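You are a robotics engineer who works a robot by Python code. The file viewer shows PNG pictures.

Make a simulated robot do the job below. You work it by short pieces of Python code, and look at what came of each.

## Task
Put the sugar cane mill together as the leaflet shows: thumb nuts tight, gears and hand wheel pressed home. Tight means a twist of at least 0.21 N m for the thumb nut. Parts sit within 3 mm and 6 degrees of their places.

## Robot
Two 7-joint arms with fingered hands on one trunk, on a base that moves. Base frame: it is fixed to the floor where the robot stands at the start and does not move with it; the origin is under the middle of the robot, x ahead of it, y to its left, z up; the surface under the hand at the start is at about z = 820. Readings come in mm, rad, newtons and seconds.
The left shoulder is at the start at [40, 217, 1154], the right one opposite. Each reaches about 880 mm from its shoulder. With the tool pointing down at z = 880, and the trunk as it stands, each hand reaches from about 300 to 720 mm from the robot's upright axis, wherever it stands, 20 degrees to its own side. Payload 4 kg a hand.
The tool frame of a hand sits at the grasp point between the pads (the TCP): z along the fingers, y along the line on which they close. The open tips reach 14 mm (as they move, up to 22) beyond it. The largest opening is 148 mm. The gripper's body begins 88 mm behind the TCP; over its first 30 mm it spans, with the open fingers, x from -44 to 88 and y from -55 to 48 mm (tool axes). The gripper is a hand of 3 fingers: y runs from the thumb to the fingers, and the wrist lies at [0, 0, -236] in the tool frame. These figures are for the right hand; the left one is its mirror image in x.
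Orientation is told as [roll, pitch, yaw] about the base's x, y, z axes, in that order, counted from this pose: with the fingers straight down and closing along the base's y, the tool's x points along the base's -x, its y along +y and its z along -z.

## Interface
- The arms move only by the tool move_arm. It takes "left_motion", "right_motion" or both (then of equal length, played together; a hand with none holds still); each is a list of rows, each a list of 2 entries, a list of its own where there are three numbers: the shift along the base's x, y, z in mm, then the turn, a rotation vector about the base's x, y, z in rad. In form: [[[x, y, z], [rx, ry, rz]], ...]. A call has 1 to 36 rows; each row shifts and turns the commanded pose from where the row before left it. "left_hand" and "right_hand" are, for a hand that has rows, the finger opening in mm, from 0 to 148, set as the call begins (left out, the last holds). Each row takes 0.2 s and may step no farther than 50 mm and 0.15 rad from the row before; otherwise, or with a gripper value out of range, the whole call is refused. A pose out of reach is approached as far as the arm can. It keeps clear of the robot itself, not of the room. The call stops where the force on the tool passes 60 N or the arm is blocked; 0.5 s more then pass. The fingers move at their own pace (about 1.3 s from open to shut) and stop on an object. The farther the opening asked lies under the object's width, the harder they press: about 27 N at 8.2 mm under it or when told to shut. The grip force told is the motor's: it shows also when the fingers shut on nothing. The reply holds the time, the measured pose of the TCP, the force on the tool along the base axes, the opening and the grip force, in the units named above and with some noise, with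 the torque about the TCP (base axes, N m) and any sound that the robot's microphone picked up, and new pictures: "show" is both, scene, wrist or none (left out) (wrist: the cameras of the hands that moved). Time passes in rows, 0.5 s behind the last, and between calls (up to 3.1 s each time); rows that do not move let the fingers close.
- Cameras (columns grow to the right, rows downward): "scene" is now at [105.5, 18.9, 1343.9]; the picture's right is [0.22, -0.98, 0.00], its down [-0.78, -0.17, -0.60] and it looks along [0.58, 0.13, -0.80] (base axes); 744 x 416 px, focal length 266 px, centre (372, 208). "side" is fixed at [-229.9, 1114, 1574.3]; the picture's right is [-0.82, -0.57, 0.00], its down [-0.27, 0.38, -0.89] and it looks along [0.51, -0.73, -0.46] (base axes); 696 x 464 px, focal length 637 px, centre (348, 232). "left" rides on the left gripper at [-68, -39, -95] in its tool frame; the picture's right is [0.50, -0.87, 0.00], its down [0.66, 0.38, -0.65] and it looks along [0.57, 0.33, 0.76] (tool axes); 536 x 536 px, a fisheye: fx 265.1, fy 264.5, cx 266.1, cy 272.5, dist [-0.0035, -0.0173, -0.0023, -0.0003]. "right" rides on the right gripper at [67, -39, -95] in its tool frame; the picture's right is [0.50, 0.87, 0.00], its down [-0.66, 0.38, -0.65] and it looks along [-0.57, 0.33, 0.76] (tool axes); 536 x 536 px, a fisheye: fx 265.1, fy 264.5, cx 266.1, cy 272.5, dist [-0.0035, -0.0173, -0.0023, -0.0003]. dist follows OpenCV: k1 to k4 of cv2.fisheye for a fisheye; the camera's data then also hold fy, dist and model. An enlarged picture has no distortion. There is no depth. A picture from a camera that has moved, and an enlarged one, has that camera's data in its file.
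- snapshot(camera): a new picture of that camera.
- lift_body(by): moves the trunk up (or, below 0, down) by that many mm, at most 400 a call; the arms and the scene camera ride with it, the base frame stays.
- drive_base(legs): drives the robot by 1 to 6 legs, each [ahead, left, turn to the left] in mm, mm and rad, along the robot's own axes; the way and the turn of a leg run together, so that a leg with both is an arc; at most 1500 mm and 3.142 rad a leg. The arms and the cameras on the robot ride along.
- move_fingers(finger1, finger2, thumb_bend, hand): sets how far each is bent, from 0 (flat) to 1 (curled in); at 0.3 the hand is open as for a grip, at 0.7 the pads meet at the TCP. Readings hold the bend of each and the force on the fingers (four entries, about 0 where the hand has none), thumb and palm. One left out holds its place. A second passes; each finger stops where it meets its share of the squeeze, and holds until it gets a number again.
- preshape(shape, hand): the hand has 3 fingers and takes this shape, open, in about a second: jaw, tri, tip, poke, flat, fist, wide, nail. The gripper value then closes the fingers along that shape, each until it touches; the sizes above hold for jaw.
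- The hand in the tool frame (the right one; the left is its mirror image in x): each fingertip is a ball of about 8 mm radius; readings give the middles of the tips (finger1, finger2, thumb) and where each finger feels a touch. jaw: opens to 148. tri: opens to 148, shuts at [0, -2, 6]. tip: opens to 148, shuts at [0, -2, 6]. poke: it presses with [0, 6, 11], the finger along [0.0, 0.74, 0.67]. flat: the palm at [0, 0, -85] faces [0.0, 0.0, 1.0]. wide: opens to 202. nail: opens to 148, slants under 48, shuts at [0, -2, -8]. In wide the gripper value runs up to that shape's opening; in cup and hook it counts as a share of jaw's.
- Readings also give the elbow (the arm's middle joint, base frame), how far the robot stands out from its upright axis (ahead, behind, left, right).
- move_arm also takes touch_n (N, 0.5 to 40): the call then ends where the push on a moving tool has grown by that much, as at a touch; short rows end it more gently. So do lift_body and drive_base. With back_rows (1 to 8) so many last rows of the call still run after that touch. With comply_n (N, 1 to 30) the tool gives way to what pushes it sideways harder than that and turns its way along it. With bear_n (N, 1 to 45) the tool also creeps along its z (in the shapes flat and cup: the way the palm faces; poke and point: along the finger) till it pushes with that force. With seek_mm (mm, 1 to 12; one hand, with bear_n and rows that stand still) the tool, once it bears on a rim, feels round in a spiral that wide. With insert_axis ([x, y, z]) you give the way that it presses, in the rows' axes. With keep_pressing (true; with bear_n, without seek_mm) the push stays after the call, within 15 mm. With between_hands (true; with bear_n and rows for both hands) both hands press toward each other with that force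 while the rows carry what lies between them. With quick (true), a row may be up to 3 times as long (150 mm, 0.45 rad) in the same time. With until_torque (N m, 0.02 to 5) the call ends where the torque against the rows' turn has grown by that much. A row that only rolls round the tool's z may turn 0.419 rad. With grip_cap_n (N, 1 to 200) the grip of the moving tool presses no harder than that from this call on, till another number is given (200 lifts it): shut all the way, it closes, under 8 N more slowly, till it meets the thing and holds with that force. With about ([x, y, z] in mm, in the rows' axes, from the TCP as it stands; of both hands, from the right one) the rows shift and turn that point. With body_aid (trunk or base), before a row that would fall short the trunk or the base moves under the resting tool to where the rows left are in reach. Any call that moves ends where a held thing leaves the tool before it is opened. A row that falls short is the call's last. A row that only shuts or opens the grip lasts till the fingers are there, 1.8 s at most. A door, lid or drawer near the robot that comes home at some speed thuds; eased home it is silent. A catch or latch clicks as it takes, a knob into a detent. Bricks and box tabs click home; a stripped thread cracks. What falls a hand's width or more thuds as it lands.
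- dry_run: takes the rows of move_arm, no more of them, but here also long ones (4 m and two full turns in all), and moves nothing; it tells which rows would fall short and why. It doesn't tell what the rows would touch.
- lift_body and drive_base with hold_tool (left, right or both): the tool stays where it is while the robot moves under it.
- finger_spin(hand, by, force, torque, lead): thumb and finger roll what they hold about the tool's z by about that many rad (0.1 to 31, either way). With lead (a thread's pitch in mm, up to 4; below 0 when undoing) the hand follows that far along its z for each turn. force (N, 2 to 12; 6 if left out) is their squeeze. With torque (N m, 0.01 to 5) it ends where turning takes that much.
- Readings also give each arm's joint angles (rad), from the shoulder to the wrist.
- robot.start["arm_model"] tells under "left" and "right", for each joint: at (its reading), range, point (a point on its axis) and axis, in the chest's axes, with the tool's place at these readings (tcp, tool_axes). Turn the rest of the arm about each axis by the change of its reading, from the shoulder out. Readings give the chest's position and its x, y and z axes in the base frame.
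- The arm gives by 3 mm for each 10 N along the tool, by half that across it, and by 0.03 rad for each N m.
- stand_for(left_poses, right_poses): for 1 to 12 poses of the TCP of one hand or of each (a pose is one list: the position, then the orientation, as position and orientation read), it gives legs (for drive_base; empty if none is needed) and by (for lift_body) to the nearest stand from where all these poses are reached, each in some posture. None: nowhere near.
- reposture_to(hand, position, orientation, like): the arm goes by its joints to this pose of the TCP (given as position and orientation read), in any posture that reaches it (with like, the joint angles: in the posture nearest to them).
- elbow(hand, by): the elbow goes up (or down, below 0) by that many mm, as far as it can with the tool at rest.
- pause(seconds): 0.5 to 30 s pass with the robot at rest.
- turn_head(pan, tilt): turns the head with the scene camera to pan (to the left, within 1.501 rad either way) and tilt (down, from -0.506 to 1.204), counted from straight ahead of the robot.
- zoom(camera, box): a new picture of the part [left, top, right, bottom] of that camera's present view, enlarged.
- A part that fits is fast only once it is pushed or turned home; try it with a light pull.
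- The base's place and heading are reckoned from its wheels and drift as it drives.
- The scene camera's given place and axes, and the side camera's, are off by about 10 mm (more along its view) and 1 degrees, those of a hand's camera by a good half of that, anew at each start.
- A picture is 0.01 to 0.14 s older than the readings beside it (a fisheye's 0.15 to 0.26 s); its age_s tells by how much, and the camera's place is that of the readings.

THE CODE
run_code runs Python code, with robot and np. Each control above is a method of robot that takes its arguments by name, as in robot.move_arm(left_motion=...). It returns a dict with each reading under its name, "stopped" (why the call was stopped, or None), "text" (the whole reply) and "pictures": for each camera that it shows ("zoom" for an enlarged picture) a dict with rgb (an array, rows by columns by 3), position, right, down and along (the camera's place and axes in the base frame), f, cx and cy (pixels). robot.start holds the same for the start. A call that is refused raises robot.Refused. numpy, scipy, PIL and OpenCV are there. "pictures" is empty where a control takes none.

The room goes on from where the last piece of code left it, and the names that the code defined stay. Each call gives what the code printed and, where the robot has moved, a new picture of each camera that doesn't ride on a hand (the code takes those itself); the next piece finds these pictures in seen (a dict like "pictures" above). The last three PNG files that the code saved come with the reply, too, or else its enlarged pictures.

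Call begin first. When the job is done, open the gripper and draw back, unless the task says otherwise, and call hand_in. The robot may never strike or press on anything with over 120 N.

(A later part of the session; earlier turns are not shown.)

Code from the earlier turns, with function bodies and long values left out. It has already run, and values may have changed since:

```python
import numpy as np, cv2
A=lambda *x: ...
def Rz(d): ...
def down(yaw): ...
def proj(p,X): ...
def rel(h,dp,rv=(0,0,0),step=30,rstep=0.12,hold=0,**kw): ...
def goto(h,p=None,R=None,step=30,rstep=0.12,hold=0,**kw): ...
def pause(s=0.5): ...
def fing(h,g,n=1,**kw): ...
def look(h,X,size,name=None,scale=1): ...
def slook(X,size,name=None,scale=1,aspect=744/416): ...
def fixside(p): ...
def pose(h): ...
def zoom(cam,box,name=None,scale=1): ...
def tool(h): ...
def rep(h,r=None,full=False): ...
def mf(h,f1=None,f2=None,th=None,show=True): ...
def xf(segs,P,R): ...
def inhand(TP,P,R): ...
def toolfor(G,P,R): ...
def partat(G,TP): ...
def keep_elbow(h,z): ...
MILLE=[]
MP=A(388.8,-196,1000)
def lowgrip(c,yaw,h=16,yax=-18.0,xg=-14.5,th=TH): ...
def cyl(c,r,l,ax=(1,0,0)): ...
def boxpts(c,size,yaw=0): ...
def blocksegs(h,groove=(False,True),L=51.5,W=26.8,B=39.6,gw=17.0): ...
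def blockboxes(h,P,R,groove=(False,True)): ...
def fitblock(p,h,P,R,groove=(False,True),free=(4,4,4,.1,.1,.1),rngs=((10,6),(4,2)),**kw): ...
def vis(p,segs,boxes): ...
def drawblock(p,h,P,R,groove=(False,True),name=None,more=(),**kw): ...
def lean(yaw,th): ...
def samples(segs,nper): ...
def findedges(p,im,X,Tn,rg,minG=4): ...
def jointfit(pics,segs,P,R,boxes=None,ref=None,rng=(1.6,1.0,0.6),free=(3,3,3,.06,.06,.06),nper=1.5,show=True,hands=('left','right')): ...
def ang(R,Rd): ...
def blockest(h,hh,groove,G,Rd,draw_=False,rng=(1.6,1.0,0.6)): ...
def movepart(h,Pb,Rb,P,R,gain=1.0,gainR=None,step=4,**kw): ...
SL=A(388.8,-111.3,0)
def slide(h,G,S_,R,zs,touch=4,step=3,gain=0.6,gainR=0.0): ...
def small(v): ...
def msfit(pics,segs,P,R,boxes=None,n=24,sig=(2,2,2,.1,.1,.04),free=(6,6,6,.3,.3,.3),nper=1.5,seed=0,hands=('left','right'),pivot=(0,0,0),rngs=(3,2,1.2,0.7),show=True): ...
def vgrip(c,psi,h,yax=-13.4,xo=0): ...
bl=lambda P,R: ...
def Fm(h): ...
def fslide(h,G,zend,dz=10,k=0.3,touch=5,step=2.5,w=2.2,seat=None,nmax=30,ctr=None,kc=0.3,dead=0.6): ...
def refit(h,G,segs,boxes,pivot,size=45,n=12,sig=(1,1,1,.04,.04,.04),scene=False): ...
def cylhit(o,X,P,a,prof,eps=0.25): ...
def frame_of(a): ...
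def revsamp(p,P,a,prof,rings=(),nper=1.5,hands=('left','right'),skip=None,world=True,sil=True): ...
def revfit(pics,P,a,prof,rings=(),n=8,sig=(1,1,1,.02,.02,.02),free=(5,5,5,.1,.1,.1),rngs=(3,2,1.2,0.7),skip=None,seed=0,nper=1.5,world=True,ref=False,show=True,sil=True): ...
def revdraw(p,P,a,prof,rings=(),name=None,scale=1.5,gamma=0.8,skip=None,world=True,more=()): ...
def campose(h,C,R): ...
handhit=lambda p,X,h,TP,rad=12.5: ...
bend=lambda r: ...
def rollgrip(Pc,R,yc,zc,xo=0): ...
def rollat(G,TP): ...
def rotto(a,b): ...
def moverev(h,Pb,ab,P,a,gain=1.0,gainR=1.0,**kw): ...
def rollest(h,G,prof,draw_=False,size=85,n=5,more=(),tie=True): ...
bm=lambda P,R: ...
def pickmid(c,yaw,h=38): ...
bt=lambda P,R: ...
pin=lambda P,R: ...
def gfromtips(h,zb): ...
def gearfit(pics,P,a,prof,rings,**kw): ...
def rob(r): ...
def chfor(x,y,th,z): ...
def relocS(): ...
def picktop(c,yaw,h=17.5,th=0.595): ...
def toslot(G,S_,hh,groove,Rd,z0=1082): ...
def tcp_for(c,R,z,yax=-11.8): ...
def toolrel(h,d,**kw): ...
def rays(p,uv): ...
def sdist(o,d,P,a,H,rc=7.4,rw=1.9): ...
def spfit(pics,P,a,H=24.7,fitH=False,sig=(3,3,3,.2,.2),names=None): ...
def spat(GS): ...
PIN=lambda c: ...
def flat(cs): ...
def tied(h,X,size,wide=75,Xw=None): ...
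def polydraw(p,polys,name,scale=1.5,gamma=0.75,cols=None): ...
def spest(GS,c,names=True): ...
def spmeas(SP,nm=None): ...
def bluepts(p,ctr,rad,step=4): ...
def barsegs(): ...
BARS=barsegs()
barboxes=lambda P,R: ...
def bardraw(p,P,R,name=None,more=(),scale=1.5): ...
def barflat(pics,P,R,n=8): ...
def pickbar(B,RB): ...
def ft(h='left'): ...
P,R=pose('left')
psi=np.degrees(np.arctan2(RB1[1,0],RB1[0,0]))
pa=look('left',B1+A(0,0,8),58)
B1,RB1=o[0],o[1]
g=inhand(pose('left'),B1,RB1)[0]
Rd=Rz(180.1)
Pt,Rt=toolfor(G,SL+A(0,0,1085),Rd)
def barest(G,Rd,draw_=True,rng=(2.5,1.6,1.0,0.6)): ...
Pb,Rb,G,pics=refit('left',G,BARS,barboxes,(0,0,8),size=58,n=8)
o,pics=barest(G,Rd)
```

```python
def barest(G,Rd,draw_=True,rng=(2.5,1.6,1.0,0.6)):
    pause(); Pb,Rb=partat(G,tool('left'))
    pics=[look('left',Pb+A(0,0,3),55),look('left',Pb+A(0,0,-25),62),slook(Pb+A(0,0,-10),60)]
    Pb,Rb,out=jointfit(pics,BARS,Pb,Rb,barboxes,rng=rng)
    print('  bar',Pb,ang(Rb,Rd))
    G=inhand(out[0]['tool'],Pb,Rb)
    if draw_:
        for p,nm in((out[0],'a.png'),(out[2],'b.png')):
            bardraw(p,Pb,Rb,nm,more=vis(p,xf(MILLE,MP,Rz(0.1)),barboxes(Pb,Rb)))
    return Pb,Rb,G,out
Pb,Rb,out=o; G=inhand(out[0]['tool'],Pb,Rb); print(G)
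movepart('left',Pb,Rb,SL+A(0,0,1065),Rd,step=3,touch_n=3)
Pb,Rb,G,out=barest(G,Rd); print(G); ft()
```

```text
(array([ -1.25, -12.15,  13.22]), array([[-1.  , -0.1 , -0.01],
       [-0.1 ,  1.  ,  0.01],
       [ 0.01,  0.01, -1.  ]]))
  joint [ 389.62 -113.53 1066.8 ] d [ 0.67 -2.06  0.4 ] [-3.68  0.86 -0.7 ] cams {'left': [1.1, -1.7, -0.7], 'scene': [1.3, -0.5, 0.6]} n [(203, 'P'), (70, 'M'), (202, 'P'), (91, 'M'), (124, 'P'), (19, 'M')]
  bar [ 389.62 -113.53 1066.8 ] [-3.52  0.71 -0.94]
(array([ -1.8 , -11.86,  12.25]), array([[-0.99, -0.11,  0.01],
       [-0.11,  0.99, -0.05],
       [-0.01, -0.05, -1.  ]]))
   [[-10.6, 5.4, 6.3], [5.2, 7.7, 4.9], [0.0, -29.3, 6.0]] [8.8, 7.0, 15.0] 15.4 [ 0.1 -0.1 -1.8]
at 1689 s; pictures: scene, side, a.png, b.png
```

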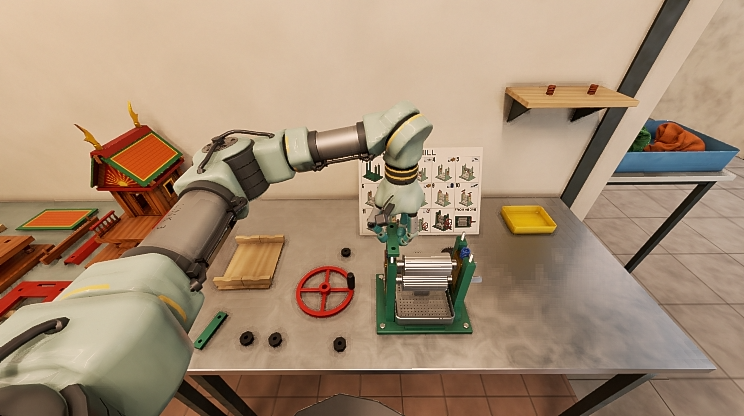

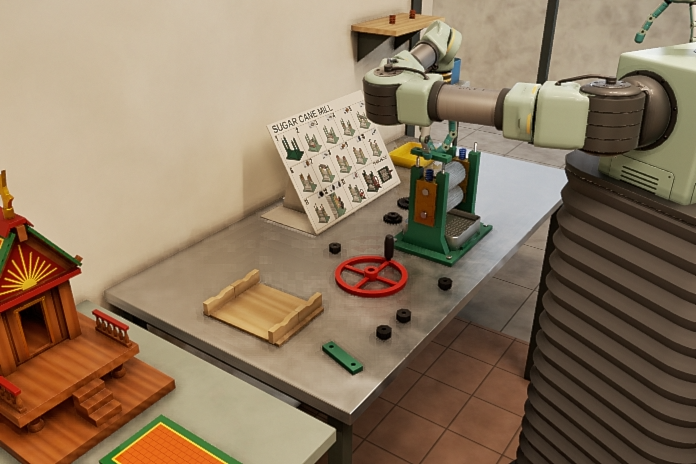

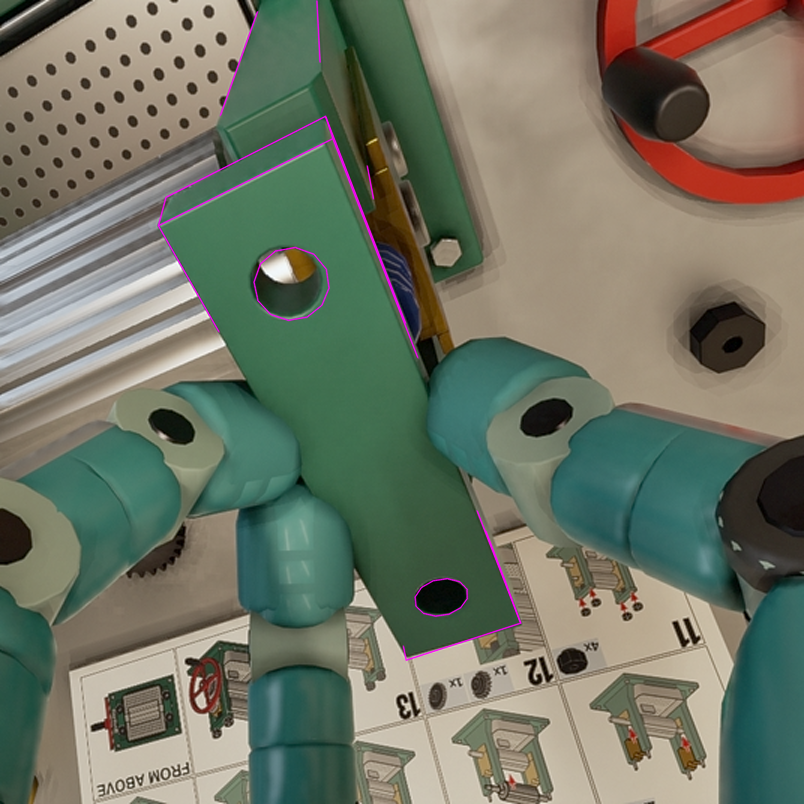

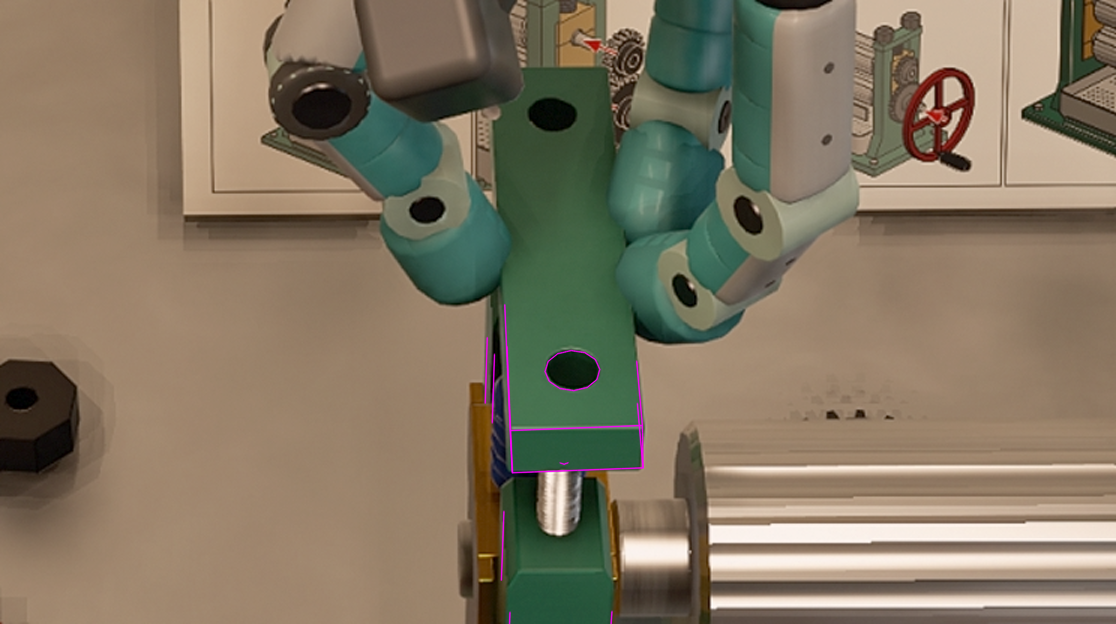

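```python
BARS_ALL=BARS
BARS=[s for s in BARS_ALL if not (s[0][2]==0 and s[1][2]==0 and abs(s[0][0]-s[1][0])>50)]
G1=(A(-1.27,-12.1,13.2),o[1]*0)
for Gx in (inhand(o[2][0]['tool'],o[0],o[1]),G):
    Pb,Rb,Gy,out=barest(Gx,Rd,rng=(1.6,1.0,0.6,0.4)); print(Gy[0],Gy[1][2])
G=Gy
```

```text
joint [ 389.9  -112.88 1066.44] d [ 0.87 -1.37 -0.02] [-1.37  0.43 -0.36] cams {'left': [1.0, -1.2, -0.6], 'scene': [1.2, -0.4, 0.6]} n [(148, 'P'), (71, 'M'), (145, 'P'), (90, 'M'), (95, 'P'), (21, 'M')]
  bar [ 389.9  -112.88 1066.44] [-1.2   0.25 -0.59]
[ -1.52 -12.07  12.71] [-0.   -0.01 -1.  ]
  joint [ 389.61 -113.11 1066.87] d [ 1.11 -1.27 -0.61] [-0.02  0.    0.06] cams {'left': [1.1, -1.3, -0.7], 'scene': [1.1, -0.8, 0.8]} n [(159, 'P'), (72, 'M'), (158, 'P'), (91, 'M'), (71, 'P'), (25, 'M')]
  bar [ 389.61 -113.11 1066.87] [-3.51  0.74 -0.88]
[ -1.85 -11.9   12.18] [-0.01 -0.05 -1.  ]
at 1690 s; pictures: scene, side, a.png, b.png
```

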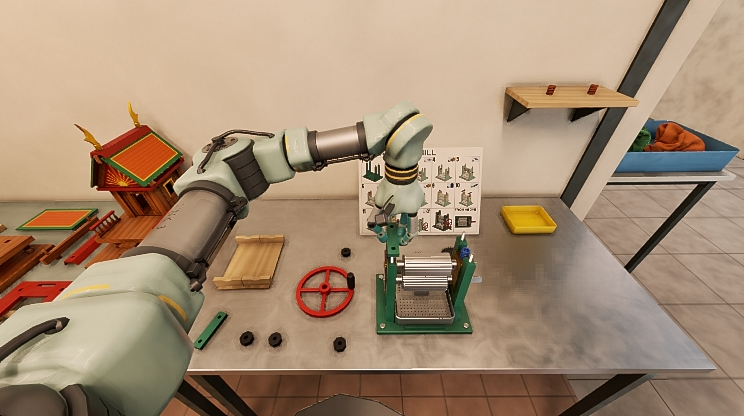

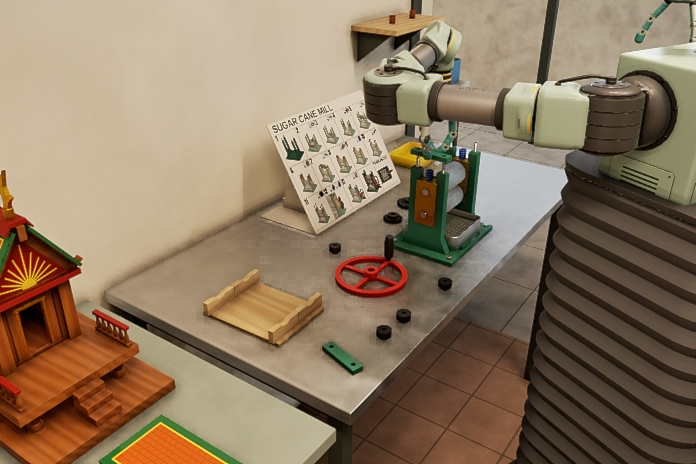

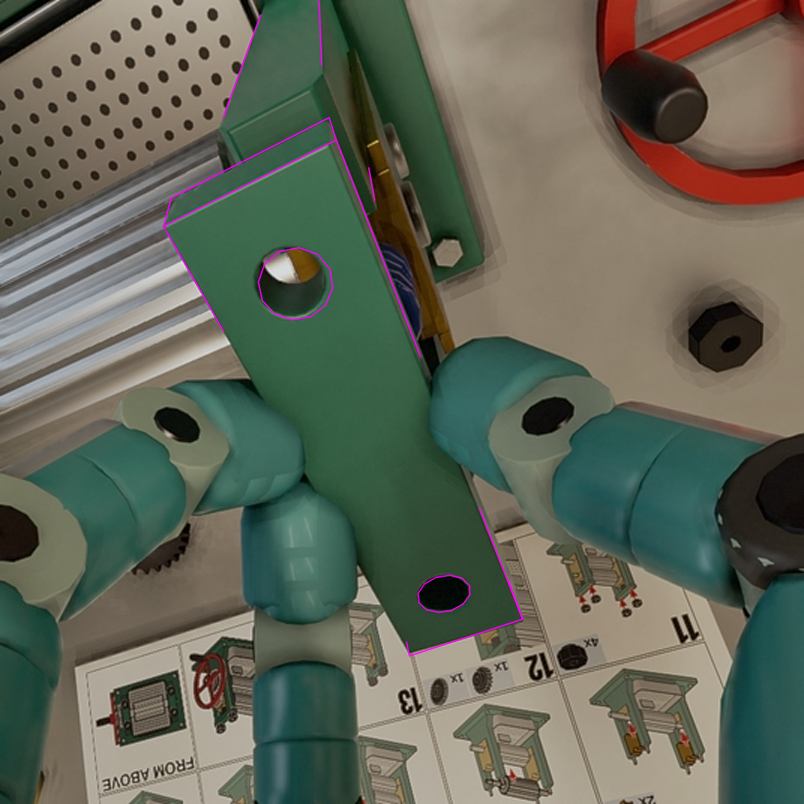

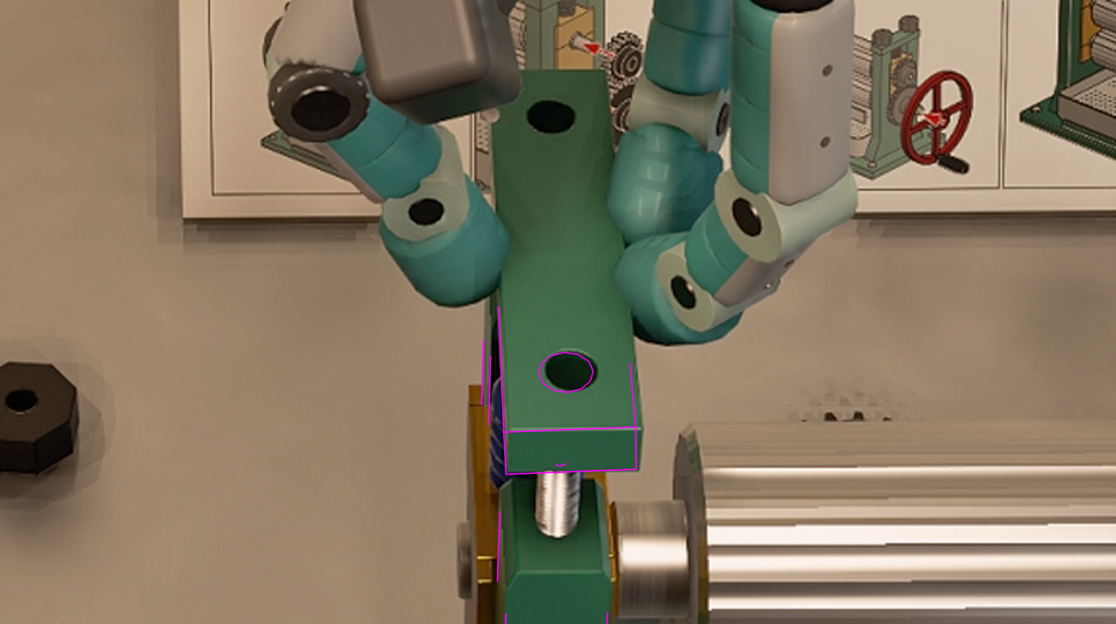

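```python
G=inhand(o[2][0]['tool'],o[0],o[1])
rel('left',(-1.0,1.4,-4.5),rv=(0.008,0,0.006),step=2,touch_n=2)
Pb,Rb,Gy,out=barest(G,Rd,rng=(1.6,1.0,0.6)); print(Gy[0],Gy[1][2]); ft()
pd=fixside(zoom('side',[405,135,460,180],'c.png'))
```

```text
joint [ 388.7  -111.55 1060.63] d [ 1.1  -1.98 -0.2 ] [-2.01  0.08 -0.64] cams {'left': [1.1, -1.9, -0.5], 'scene': [1.1, -0.3, 0.5]} n [(149, 'P'), (71, 'M'), (151, 'P'), (88, 'M'), (90, 'P'), (24, 'M')]
  bar [ 388.7  -111.55 1060.63] [-1.79  0.01 -0.4 ]
[ -1.34 -12.11  13.03] [ 0.   -0.02 -1.  ]
   [[-10.6, 5.4, 6.3], [5.2, 7.7, 4.9], [0.0, -29.3, 6.0]] [8.7, 6.9, 15.1] 15.3 [-0.1  0.1 -1.4]
at 1691 s; pictures: scene, side, a.png, b.png, c.png
```

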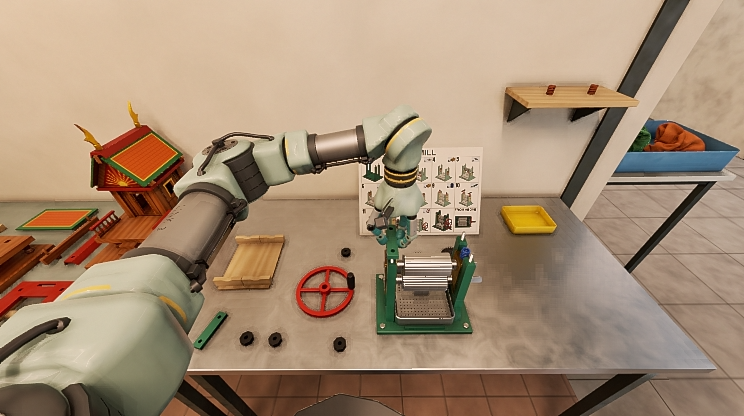

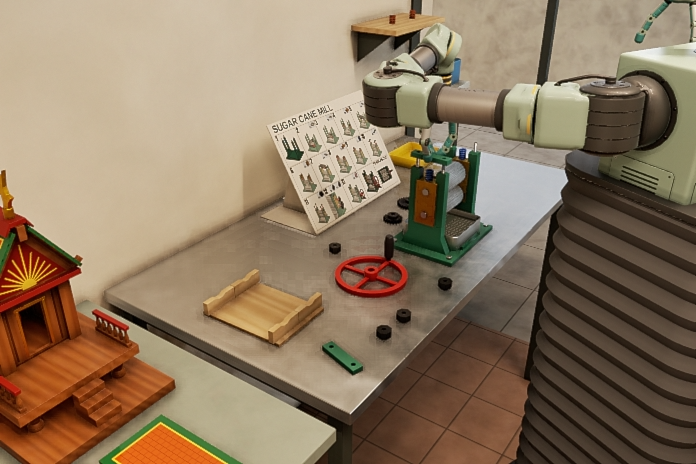

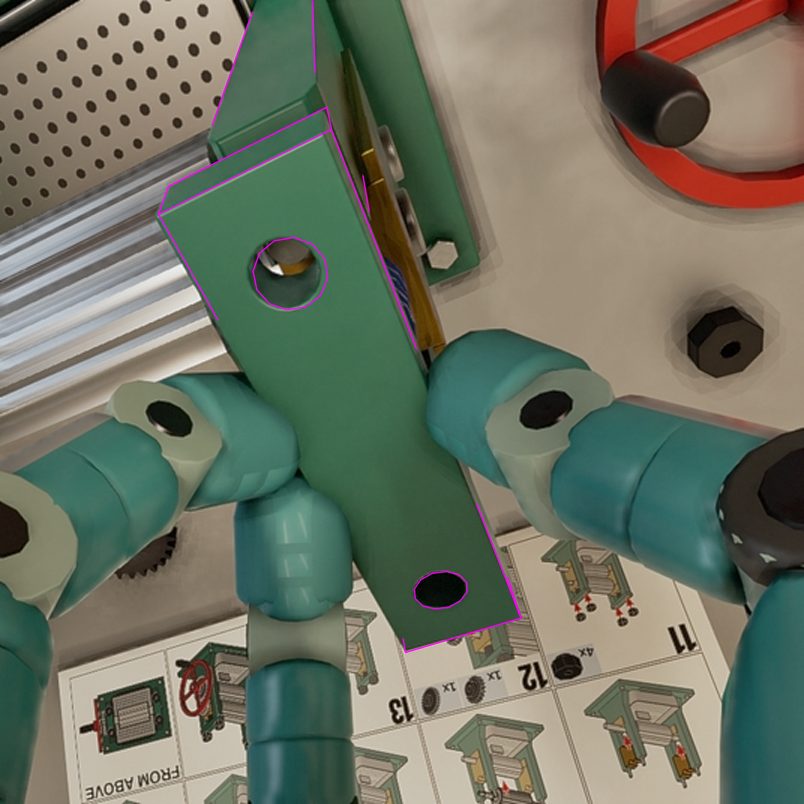

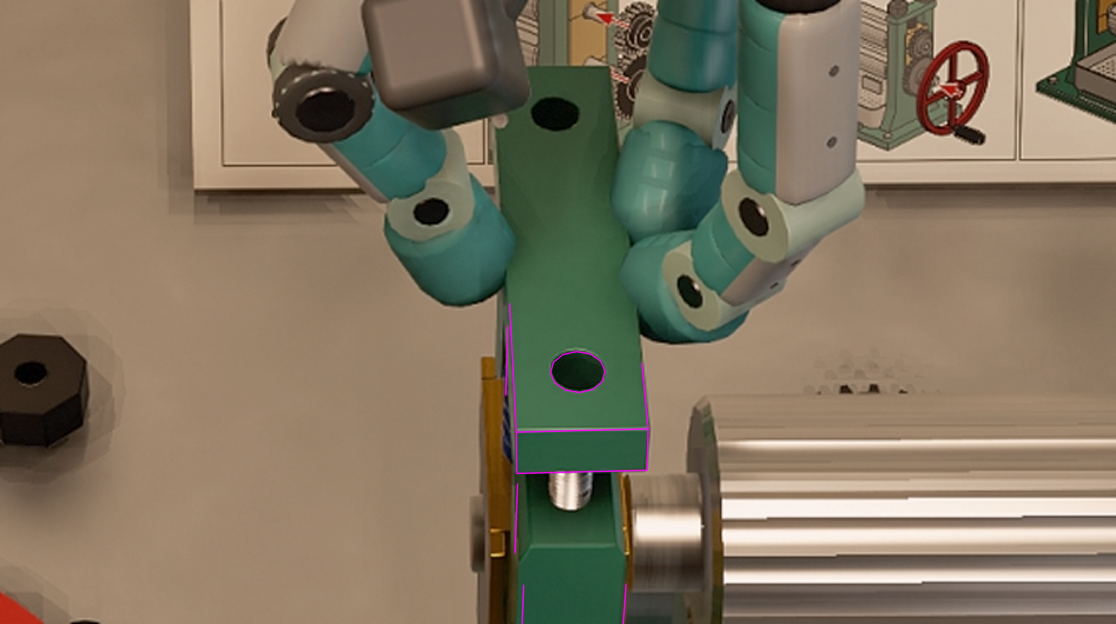

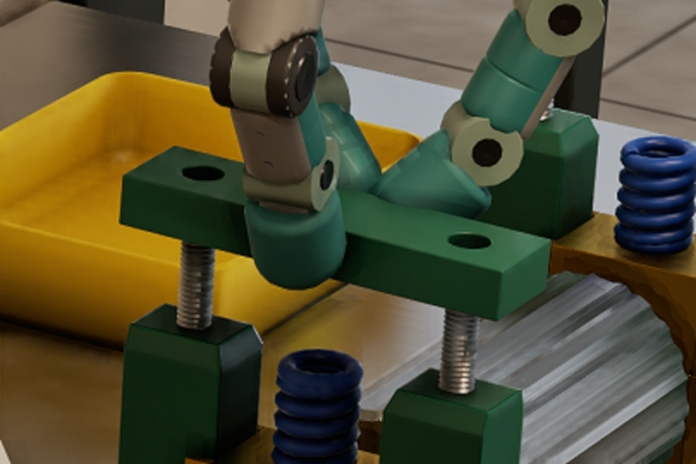

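```python
G=Gy
rel('left',(0.1,0.4,0),rv=(0.01,0,0.006))
fslide('left',G,1050,dz=2.5,step=1.25,touch=2.5,w=1.5)
pd=fixside(zoom('side',[405,135,460,180],'c.png'))
```

```text
fs [ 388.  -108.6 1057.6] F [-0.  -0.7 -1.8] T [-0.04, 0.0, -0.01] ff [8.8, 7.7, 14.9] elb 1269.0 (100, 'palm', 'mill') 
  fs [ 387.2 -109.6 1055.2] F [ 0.2 -1.2 -1.2] T [-0.02, -0.01, -0.06] ff [9.0, 8.1, 14.5] elb 1270.0 (98, 'palm', 'mill') 
  fs [ 386.2 -108.6 1052.8] F [ 0.5 -0.8 -1. ] T [0.01, -0.01, -0.03] ff [4.4, 6.5, 10.7] elb 1266.0 (94, 'palm', 'mill') 
  fs [ 386.3 -108.9 1050.8] F [-0.8 -2.6 -1.8] T [-0.01, 0.03, -0.05] ff [6.0, 6.9, 11.7] elb 1265.0 (94, 'palm', 'mill') 
  fs [ 387.5 -110.4 1050.7] F [ 0.8 -2.2 -2.6] T [-0.05, -0.03, -0.02] ff [9.0, 10.1, 15.9] elb 1262.0 (94, 'palm', 'mill')
at 1700 s; pictures: scene, side, c.png
```

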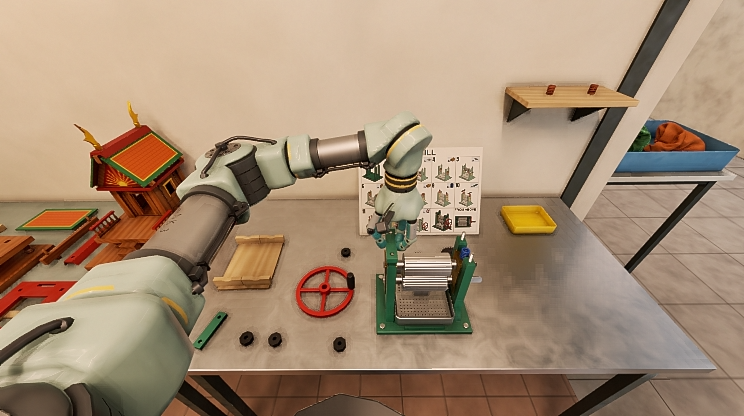

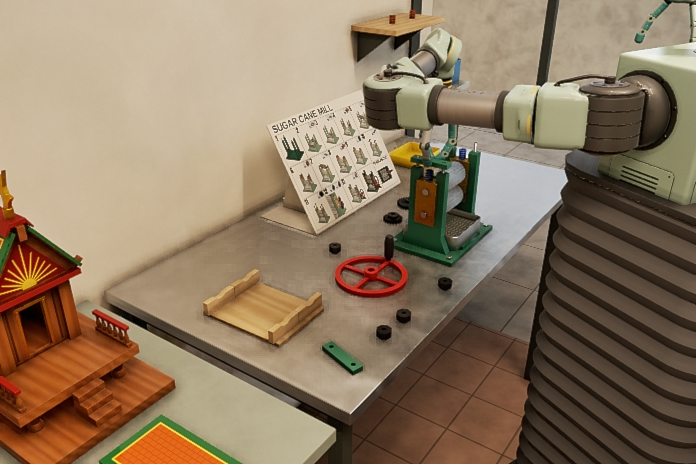

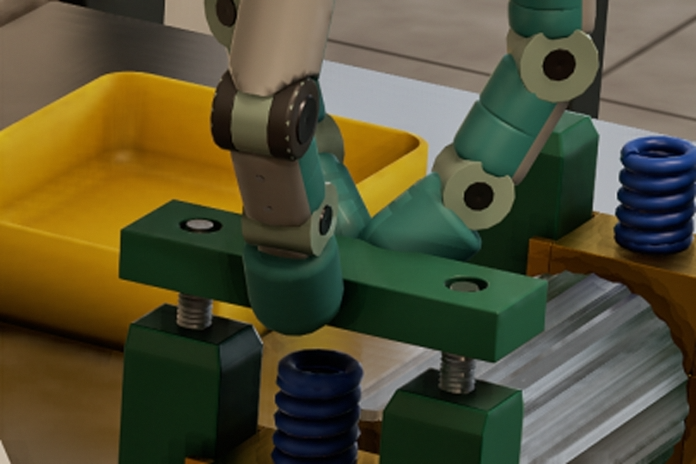

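```python
rel('left',(0.3,-0.8,0))
fslide('left',G,1031,dz=3,step=1.5,touch=3,w=1.5,near=0,seat=1042)
pause(); ft()
pd=fixside(zoom('side',[405,135,460,180],'c.png')); ps=slook(SL+A(0,0,1040),55)
```

```text
(86, 'palm', 'mill') 
  fs [ 387.1 -111.  1040.7] F [ 1.1 -2.3 -0.9] T [0.01, -0.05, -0.03] ff [9.0, 10.4, 16.1] elb 1259.0 (84, 'palm', 'mill') 
  fs [ 387.5 -111.7 1038.5] F [ 0.1 -2.  -1. ] T [-0.04, -0.01, -0.05] ff [8.9, 10.4, 16.2] elb 1256.0 (81, 'palm', 'mill') 
   >> stopped in row 3 (left hand): the force on the tool changed by as much as was asked; the commanded pose now lies on the row's line, as far along as the tool got
  fs [ 388.2 -111.1 1038.1] F [ 0.3  0.1 -1. ] T [-0.01, 0.0, -0.01] ff [8.7, 9.2, 17.1] elb 1255.0 (80, 'palm', 'mill') STOP
   >> stopped in row 2 (left hand): the force on the tool changed by as much as was asked; the commanded pose now lies on the row's line, as far along as the tool got
  fs [ 387.6 -110.5 1036.5] F [-1.2  3.5 -1.7] T [0.01, -0.02, -0.1] ff [4.9, 9.0, 15.5] elb 1255.0 (80, 'palm', 'mill') STOP
   >> stopped in row 3 (left hand): the force on the tool changed by as much as was asked; the commanded pose now lies on the row's line, as far along as the tool got
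  fs [ 387.6 -111.1 1038.3] F [-0.3  0.2 -1.4] T [-0.07, 0.0, 0.01] ff [7.7, 9.2, 16.7] elb 1257.0 (81, 'palm', 'mill') STOP
   >> stopped in row 2 (left hand): the force on the tool changed by as much as was asked; the commanded pose now lies on the row's line, as far along as the tool got
  fs [ 386.7 -110.3 1036.8] F [-0.8  4.  -1.6] T [0.08, -0.03, -0.1] ff [4.8, 8.8, 16.1] elb 1256.0 (81, 'palm', 'mill') STOP
   >> stopped in row 3 (left hand): the force on the tool changed by as much as was asked; the commanded pose now lies on the row's line, as far along as the tool got
  fs [ 386.9 -111.3 1036.9] F [ 1.4 -0.5 -0.3] T [-0.03, -0.03, -0.01] ff [6.3, 10.6, 15.8] elb 1255.0 (80, 'palm', 'mill') STOP
   >> stopped in row 3 (left hand): the force on the tool changed by as much as was asked; the commanded pose now lies on the row's line, as far along as the tool got
  fs [ 387.5 -110.1 1037.4] F [-0.7  2.1 -1. ] T [0.05, 0.03, -0.08] ff [5.9, 8.8, 16.0] elb 1257.0 (80, 'palm', 'mill') STOP
   >> stopped in row 3 (left hand): the force on the tool changed by as much as was asked; the commanded pose now lies on the row's line, as far along as the tool got
  fs [ 387.9 -110.2 1037.2] F [-0.3  1.4  0.2] T [0.07, -0.01, -0.07] ff [6.1, 9.0, 16.3] elb 1257.0 (81, 'palm', 'mill') STOP
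   >> stopped in row 3 (left hand): the force on the tool changed by as much as was asked; the commanded pose now lies on the row's line, as far along as the tool got
  fs [ 388.  -110.2 1037.3] F [ 0.   1.6 -1. ] T [0.03, -0.03, -0.06] ff [6.1, 8.9, 16.4] elb 1257.0 (81, 'palm', 'mill') STOP
   >> stopped in row 3 (left hand): the force on the tool changed by as much as was asked; the commanded pose now lies on the row's line, as far along as the tool got
  fs [ 387.9 -110.3 1037.3] F [ 0.2  1.6 -0.9] T [0.05, -0.04, -0.12] ff [6.0, 8.9, 16.3] elb 1254.0 (80, 'palm', 'mill') STOP
   >> stopped in row 3 (left hand): the force on the tool changed by as much as was asked; the commanded pose now lies on the row's line, as far along as the tool got
  fs [ 387.7 -110.3 1037.4] F [ 0.4  1.3 -1. ] T [0.05, -0.01, -0.11] ff [6.3, 9.1, 16.1] elb 1258.0 (80, 'palm', 'mill') STOP
   >> stopped in row 3 (left hand): the force on the tool changed by as much as was asked; the commanded pose now lies on the row's line, as far along as the tool got
  fs [ 387.8 -110.3 1037.3] F [ 0.4  1.5 -1.2] T [0.06, -0.01, -0.1] ff [6.1, 9.1, 16.3] elb 1258.0 (79, 'palm', 'mill') STOP
   >> stopped in row 3 (left hand): the force on the tool changed by as much as was asked; the commanded pose now lies on the row's line, as far along as the tool got
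  fs [ 387.6 -110.5 1037.2] F [ 0.8  1.9 -0.6] T [0.05, -0.01, -0.09] ff [5.8, 8.7, 16.7] elb 1255.0 (79, 'palm', 'mill') STOP
   >> stopped in row 3 (left hand): the force on the tool changed by as much as was asked; the commanded pose now lies on the row's line, as far along as the tool got
  fs [ 387.9 -110.5 1037.2] F [-0.6  1.7  0.6] T [0.04, 0.03, -0.1] ff [6.1, 9.0, 16.5] elb 1260.0 (79, 'palm', 'mill') STOP
   >> stopped in row 3 (left hand): the force on the tool changed by as much as was asked; the commanded pose now lies on the row's line, as far along as the tool got
  fs [ 387.1 -108.6 1036.1] F [0.8 1.  0.4] T [0.01, 0.01, -0.07] ff [4.0, 5.4, 11.7] elb 1254.0 (79, 'palm', 'mill') STOP
   >> stopped in row 3 (left hand): the force on the tool changed by as much as was asked; the commanded pose now lies on the row's line, as far along as the tool got
  fs [ 387.2 -109.9 1035.4] F [ 0.4  0.8 -1.3] T [-0.03, -0.01, -0.08] ff [6.3, 9.5, 16.4] elb 1258.0 (79, 'palm', 'mill') STOP
   >> stopped in row 3 (left hand): the force on the tool changed by as much as was asked; the commanded pose now lies on the row's line, as far along as the tool got
  fs [ 388.7 -110.5 1037. ] F [-0.6  1.  -1.4] T [0.06, 0.02, -0.03] ff [6.3, 9.4, 16.5] elb 1256.0 (79, 'palm', 'mill') STOP
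   >> stopped in row 3 (left hand): the force on the tool changed by as much as was asked; the commanded pose now lies on the row's line, as far along as the tool got
  fs [ 388.8 -110.4 1036.9] F [-0.2  0.  -1.4] T [0.04, 0.01, -0.05] ff [6.8, 9.8, 16.0] elb 1256.0 (79, 'palm', 'mill') STOP
   >> stopped in row 2 (left hand): the force on the tool changed by as much as was asked; the commanded pose now lies on the row's line, as far along as the tool got
  fs [ 389.2 -110.4 1036.8] F [-0.9  0.1 -0.2] T [0.05, 0.02, -0.03] ff [6.8, 9.7, 16.4] elb 1257.0 (79, 'palm', 'mill') STOP
   >> stopped in row 3 (left hand): the force on the tool changed by as much as was asked; the commanded pose now lies on the row's line, as far along as the tool got
  fs [ 388.7 -110.6 1036.9] F [ 0.9  0.9 -0.6] T [-0.01, -0.02, -0.09] ff [6.4, 9.5, 16.6] elb 1255.0 (79, 'palm', 'mill') STOP
   >> stopped in row 3 (left hand): the force on the tool changed by as much as was asked; the commanded pose now lies on the row's line, as far along as the tool got
  fs [ 388.6 -110.6 1037. ] F [ 0.6  1.6 -1.4] T [0.02, -0.01, -0.11] ff [6.4, 9.6, 16.6] elb 1258.0 (79, 'palm', 'mill') STOP
   >> stopped in row 3 (left hand): the force on the tool changed by as much as was asked; the commanded pose now lies on the row's line, as far along as the tool got
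  fs [ 388.3 -110.6 1036.9] F [-0.1  1.  -1.4] T [-0.01, -0.02, -0.04] ff [6.5, 9.7, 16.4] elb 1255.0 (79, 'palm', 'mill') STOP
   >> stopped in row 3 (left hand): the force on the tool changed by as much as was asked; the commanded pose now lies on the row's line, as far along as the tool got
  fs [ 386.9 -110.7 1037.2] F [ 0.3 -1.6 -1.4] T [0.0, 0.0, -0.12] ff [7.2, 10.3, 15.5] elb 1254.0 (80, 'palm', 'mill') STOP
   >> stopped in row 3 (left hand): the force on the tool changed by as much as was asked; the commanded pose now lies on the row's line, as far along as the tool got
  fs [ 386.8 -110.7 1037.2] F [ 0.9 -2.1 -1.4] T [0.0, -0.01, -0.03] ff [7.3, 10.4, 15.1] elb 1254.0 (80, 'palm', 'mill') STOP
   >> stopped in row 3 (left hand): the force on the tool changed by as much as was asked; the commanded pose now lies on the row's line, as far along as the tool got
  fs [ 386.6 -110.7 1037.1] F [ 0.5 -2.6 -1.4] T [-0.01, -0.02, -0.05] ff [7.3, 10.4, 15.1] elb 1254.0 (80, 'palm', 'mill') STOP
   >> stopped in row 3 (left hand): the force on the tool changed by as much as was asked; the commanded pose now lies on the row's line, as far along as the tool got
  fs [ 386.4 -110.8 1037.1] F [ 0.6 -1.9 -1.1] T [0.03, 0.02, -0.06] ff [7.3, 10.3, 15.4] elb 1254.0 (79, 'palm', 'mill') STOP
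   >> stopped in row 3 (left hand): the force on the tool changed by as much as was asked; the commanded pose now lies on the row's line, as far along as the tool got
  fs [ 387.7 -111.  1036. ] F [ 0.   1.  -1.1] T [0.01, 0.0, -0.05] ff [6.5, 9.4, 16.5] elb 1254.0 (79, 'palm', 'mill') STOP
   [[-6.9, 4.0, 5.6], [8.3, 5.0, 5.4], [0.4, -30.0, 5.8]] [6.5, 9.4, 16.3] 16.3 [ 0.1  1.3 -1.2]
at 1755 s; pictures: scene, side, c.png
```

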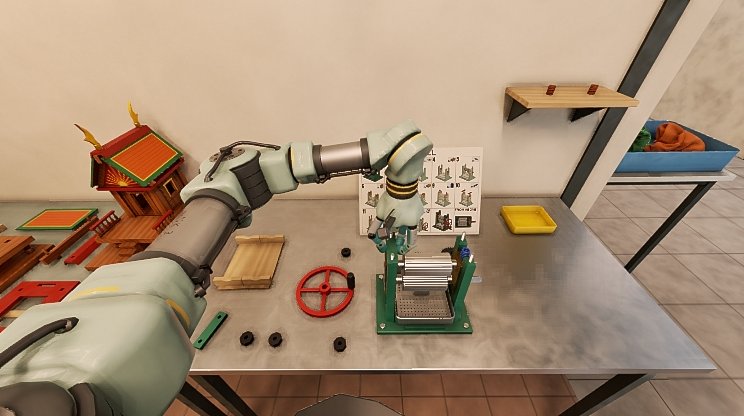

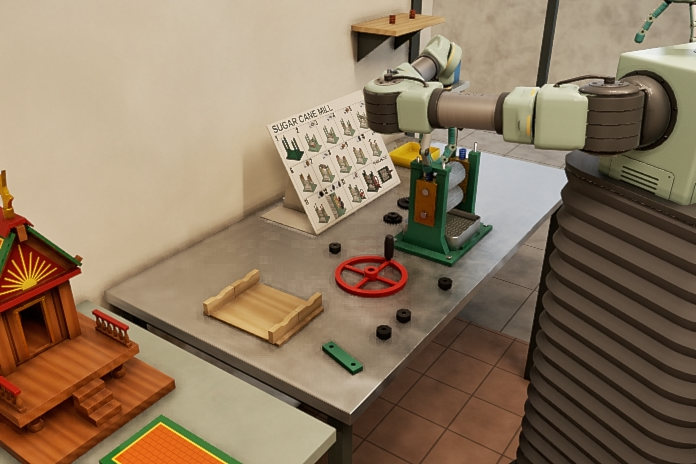

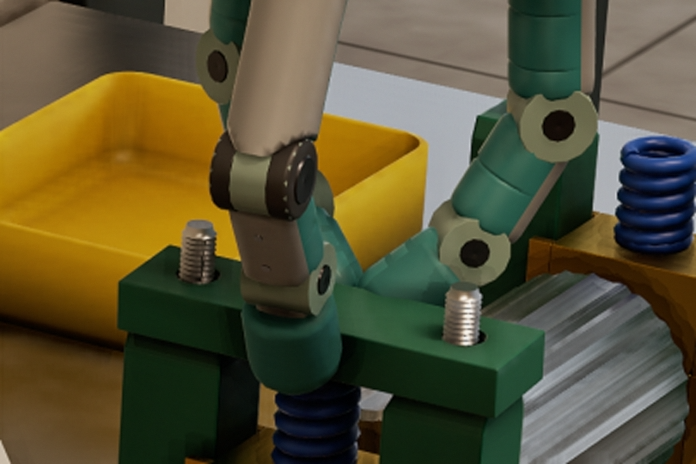

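```python
mf('left',0.63,0.63,0.51); rep('left')
rel('left',(0,0,20),step=4,touch_n=4); rep('left')
rel('left',(0,0,50),step=10,touch_n=4); pause(); rep('left')
Pb,Rb=SL+A(0,0,1034),Rz(180.1)
pics=[look('left',Pb+A(0,0,3),58),look('left',Pb+A(0,0,-25),80),slook(Pb+A(0,0,-10),65)]
Pb,Rb,out=jointfit(pics,BARS_ALL,Pb,Rb,barboxes,rng=(2,1.4,1.0,0.6)); print(Pb,ang(Rb,Rd))
for p,nm in((out[0],'a.png'),(out[2],'b.png')): bardraw(p,Pb,Rb,nm)
pd=fixside(zoom('side',[405,145,460,190],'c.png'))
```

```text
fingers [[-19.3, 11.3, 5.9], [18.0, 10.1, 5.6], [0.0, -43.4, 5.9]] [0.63, 0.63, 0.51] [0.0, 0.0, 0.1, 0.1, 0.0, 0.1] None grip 0.0
left pos [ 389.1 -123.2 1049.7] z [-0.007, 0.008, -1.0] x [ 0.99  0.11 -0.01] F [-0.05, 0.17, -0.08] T [-0.03, -0.01, 0.0] gap 41.8 grip 0.0 stop: None
left pos [ 391.2 -123.8 1066.8] z [-0.008, 0.006, -1.0] x [ 0.99  0.1  -0.01] F [-0.9, 0.5, -0.4] T [0.03, 0.01, 0.03] gap 41.8 grip 0.0 stop: None
left pos [ 388.3 -123.7 1117.3] z [-0.008, 0.006, -1.0] x [ 0.99  0.1  -0.01] F [-0.22, 0.03, -0.33] T [-0.01, 0.0, 0.04] gap 41.8 grip 0.0 stop: None
  joint [ 387.29 -111.84 1039.43] d [-1.51 -0.54  5.43] [-1.33  3.18  0.72] cams {'left': [1.7, -1.2, -1.1], 'scene': [2.0, -0.8, 1.0]} n [(258, 'P'), (111, 'M'), (265, 'P'), (112, 'M'), (233, 'P'), (63, 'M')]
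[ 387.29 -111.84 1039.43] [-1.33  3.18  0.72]
at 1761 s; pictures: scene, side, a.png, b.png, c.png
```

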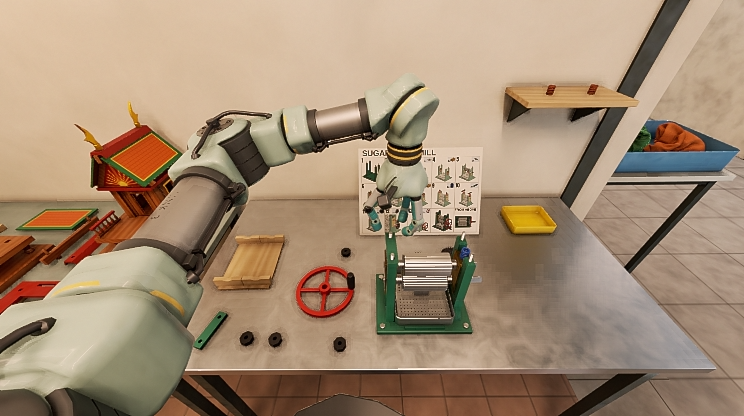

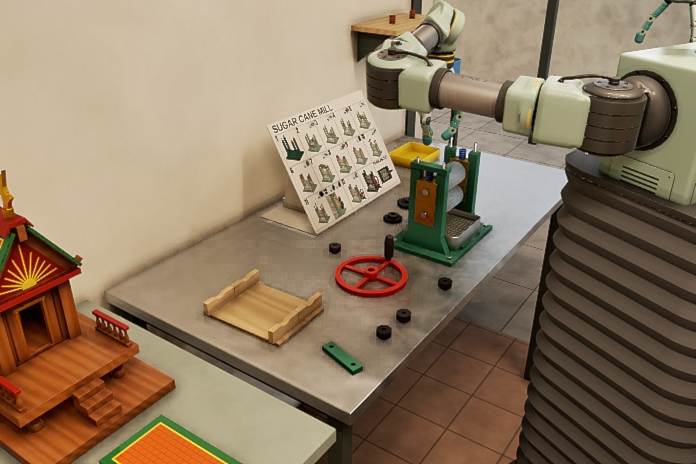

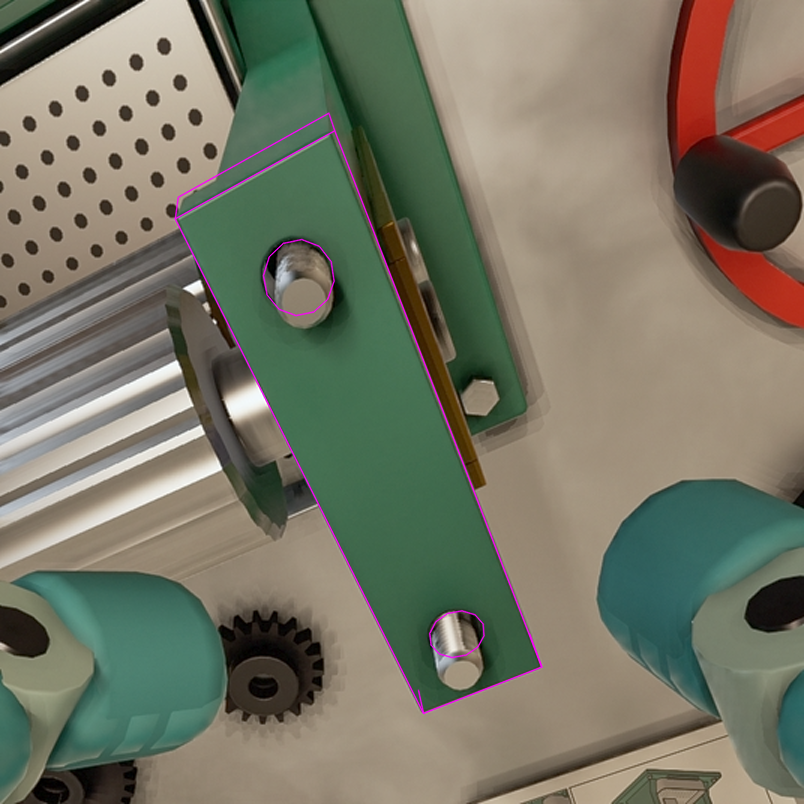

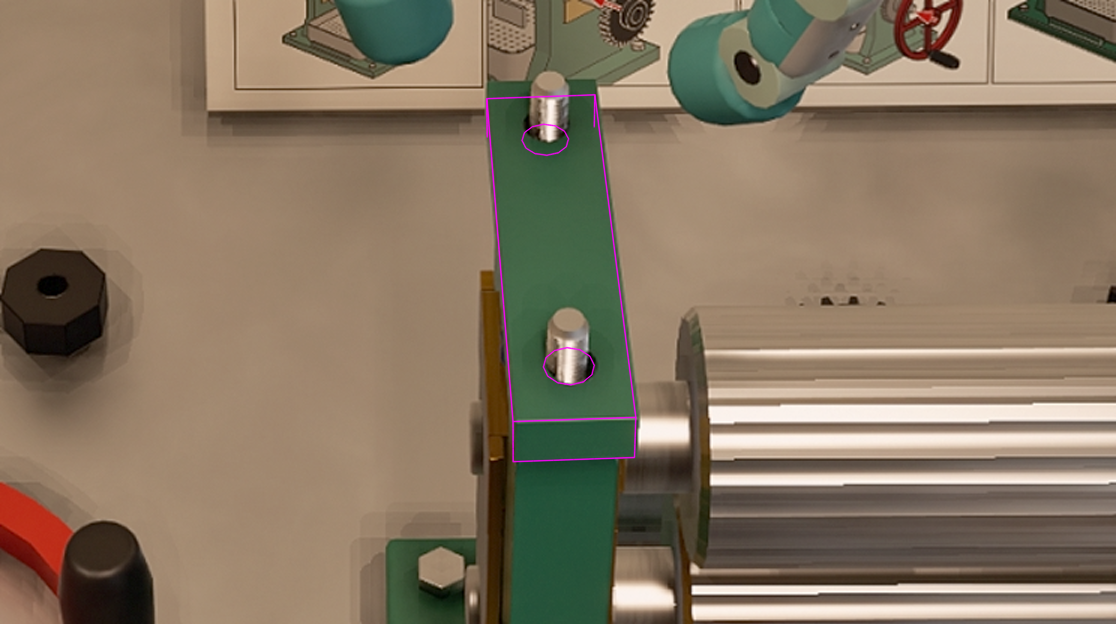

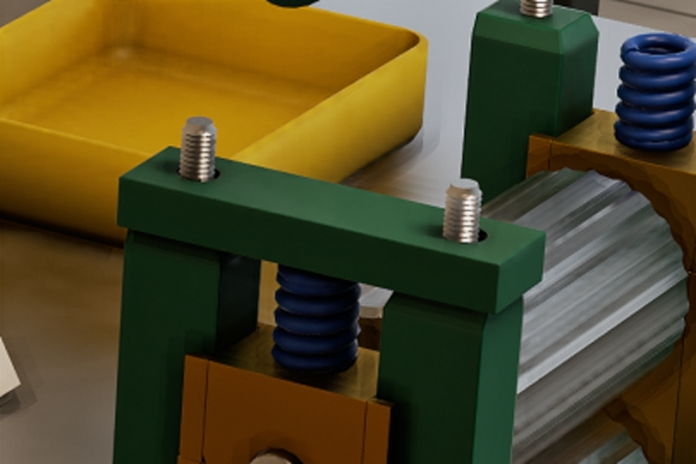

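```python
def zoff(p,X,uv):
    u0=np.array(proj(p,X)).ravel(); u1=np.array(proj(p,X+A(0,0,-10))).ravel(); return (u1-u0)/10
S1n=A(388.8-32.7,-111.3,1058); S1f=A(388.8+32.7,-111.3,1058)
print(proj(pd,S1n),proj(pd,S1f),zoff(pd,S1n,None),zoff(pd,S1f,None))
pd2=fixside(zoom('side',[428,163,452,183],'a.png',1.5)); print(proj(pd2,S1n),zoff(pd2,S1n,None)*1.5)
S2n=A(388.8-32.7,-280.7,1058)
pd3=fixside(zoom('side',[462,139,486,159],'b.png',1.5)); print(proj(pd3,S2n),zoff(pd3,S2n,None)*1.5)
print([s for s in MILLE if s[0][2]>20][:6])
```

```text
[[465.76 181.93]] [[204.65 119.6 ]] [-0.34  4.27] [-0.25  4.19]
[[410.74  66.26]] [-0.79  9.94]
[[382.73 125.09]] [-0.96  9.3 ]
[array([[-32.7 , -81.5 ,  58.  ],
       [-34.96, -82.44,  58.  ],
       [-35.9 , -84.7 ,  58.  ],
       [-34.96, -86.96,  58.  ],
       [-32.7 , -87.9 ,  58.  ],
       [-30.44, -86.96,  58.  ],
       [-29.5 , -84.7 ,  58.  ],
       [-30.44, -82.44,  58.  ],
       [-32.7 , -81.5 ,  58.  ]]), array([[-32.7 ,  87.9 ,  58.  ],
       [-34.96,  86.96,  58.  ],
       [-35.9 ,  84.7 ,  58.  ],
       [-34.96,  82.44,  58.  ],
       [-32.7 ,  81.5 ,  58.  ],
       [-30.44,  82.44,  58.  ],
       [-29.5 ,  84.7 ,  58.  ],
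       [-30.44,  86.96,  58.  ],
       [-32.7 ,  87.9 ,  58.  ]]), array([[ 32.7 , -81.5 ,  58.  ],
       [ 30.44, -82.44,  58.  ],
       [ 29.5 , -84.7 ,  58.  ],
       [ 30.44, -86.96,  58.  ],
       [ 32.7 , -87.9 ,  58.  ],
       [ 34.96, -86.96,  58.  ],
       [ 35.9 , -84.7 ,  58.  ],
       [ 34.96, -82.44,  58.  ],
       [ 32.7 , -81.5 ,  58.  ]]), array([[32.7 , 87.9 , 58.  ],
       [30.44, 86.96, 58.  ],
       [29.5 , 84.7 , 58.  ],
       [30.44, 82.44, 58.  ],
       [32.7 , 81.5 , 58.  ],
       [34.96, 82.44, 58.  ],
       [35.9 , 84.7 , 58.  ],
       [34.96, 86.96, 58.  ],
       [32.7 , 87.9 , 58.  ]])]
at 1761 s; pictures: a.png, b.png
```

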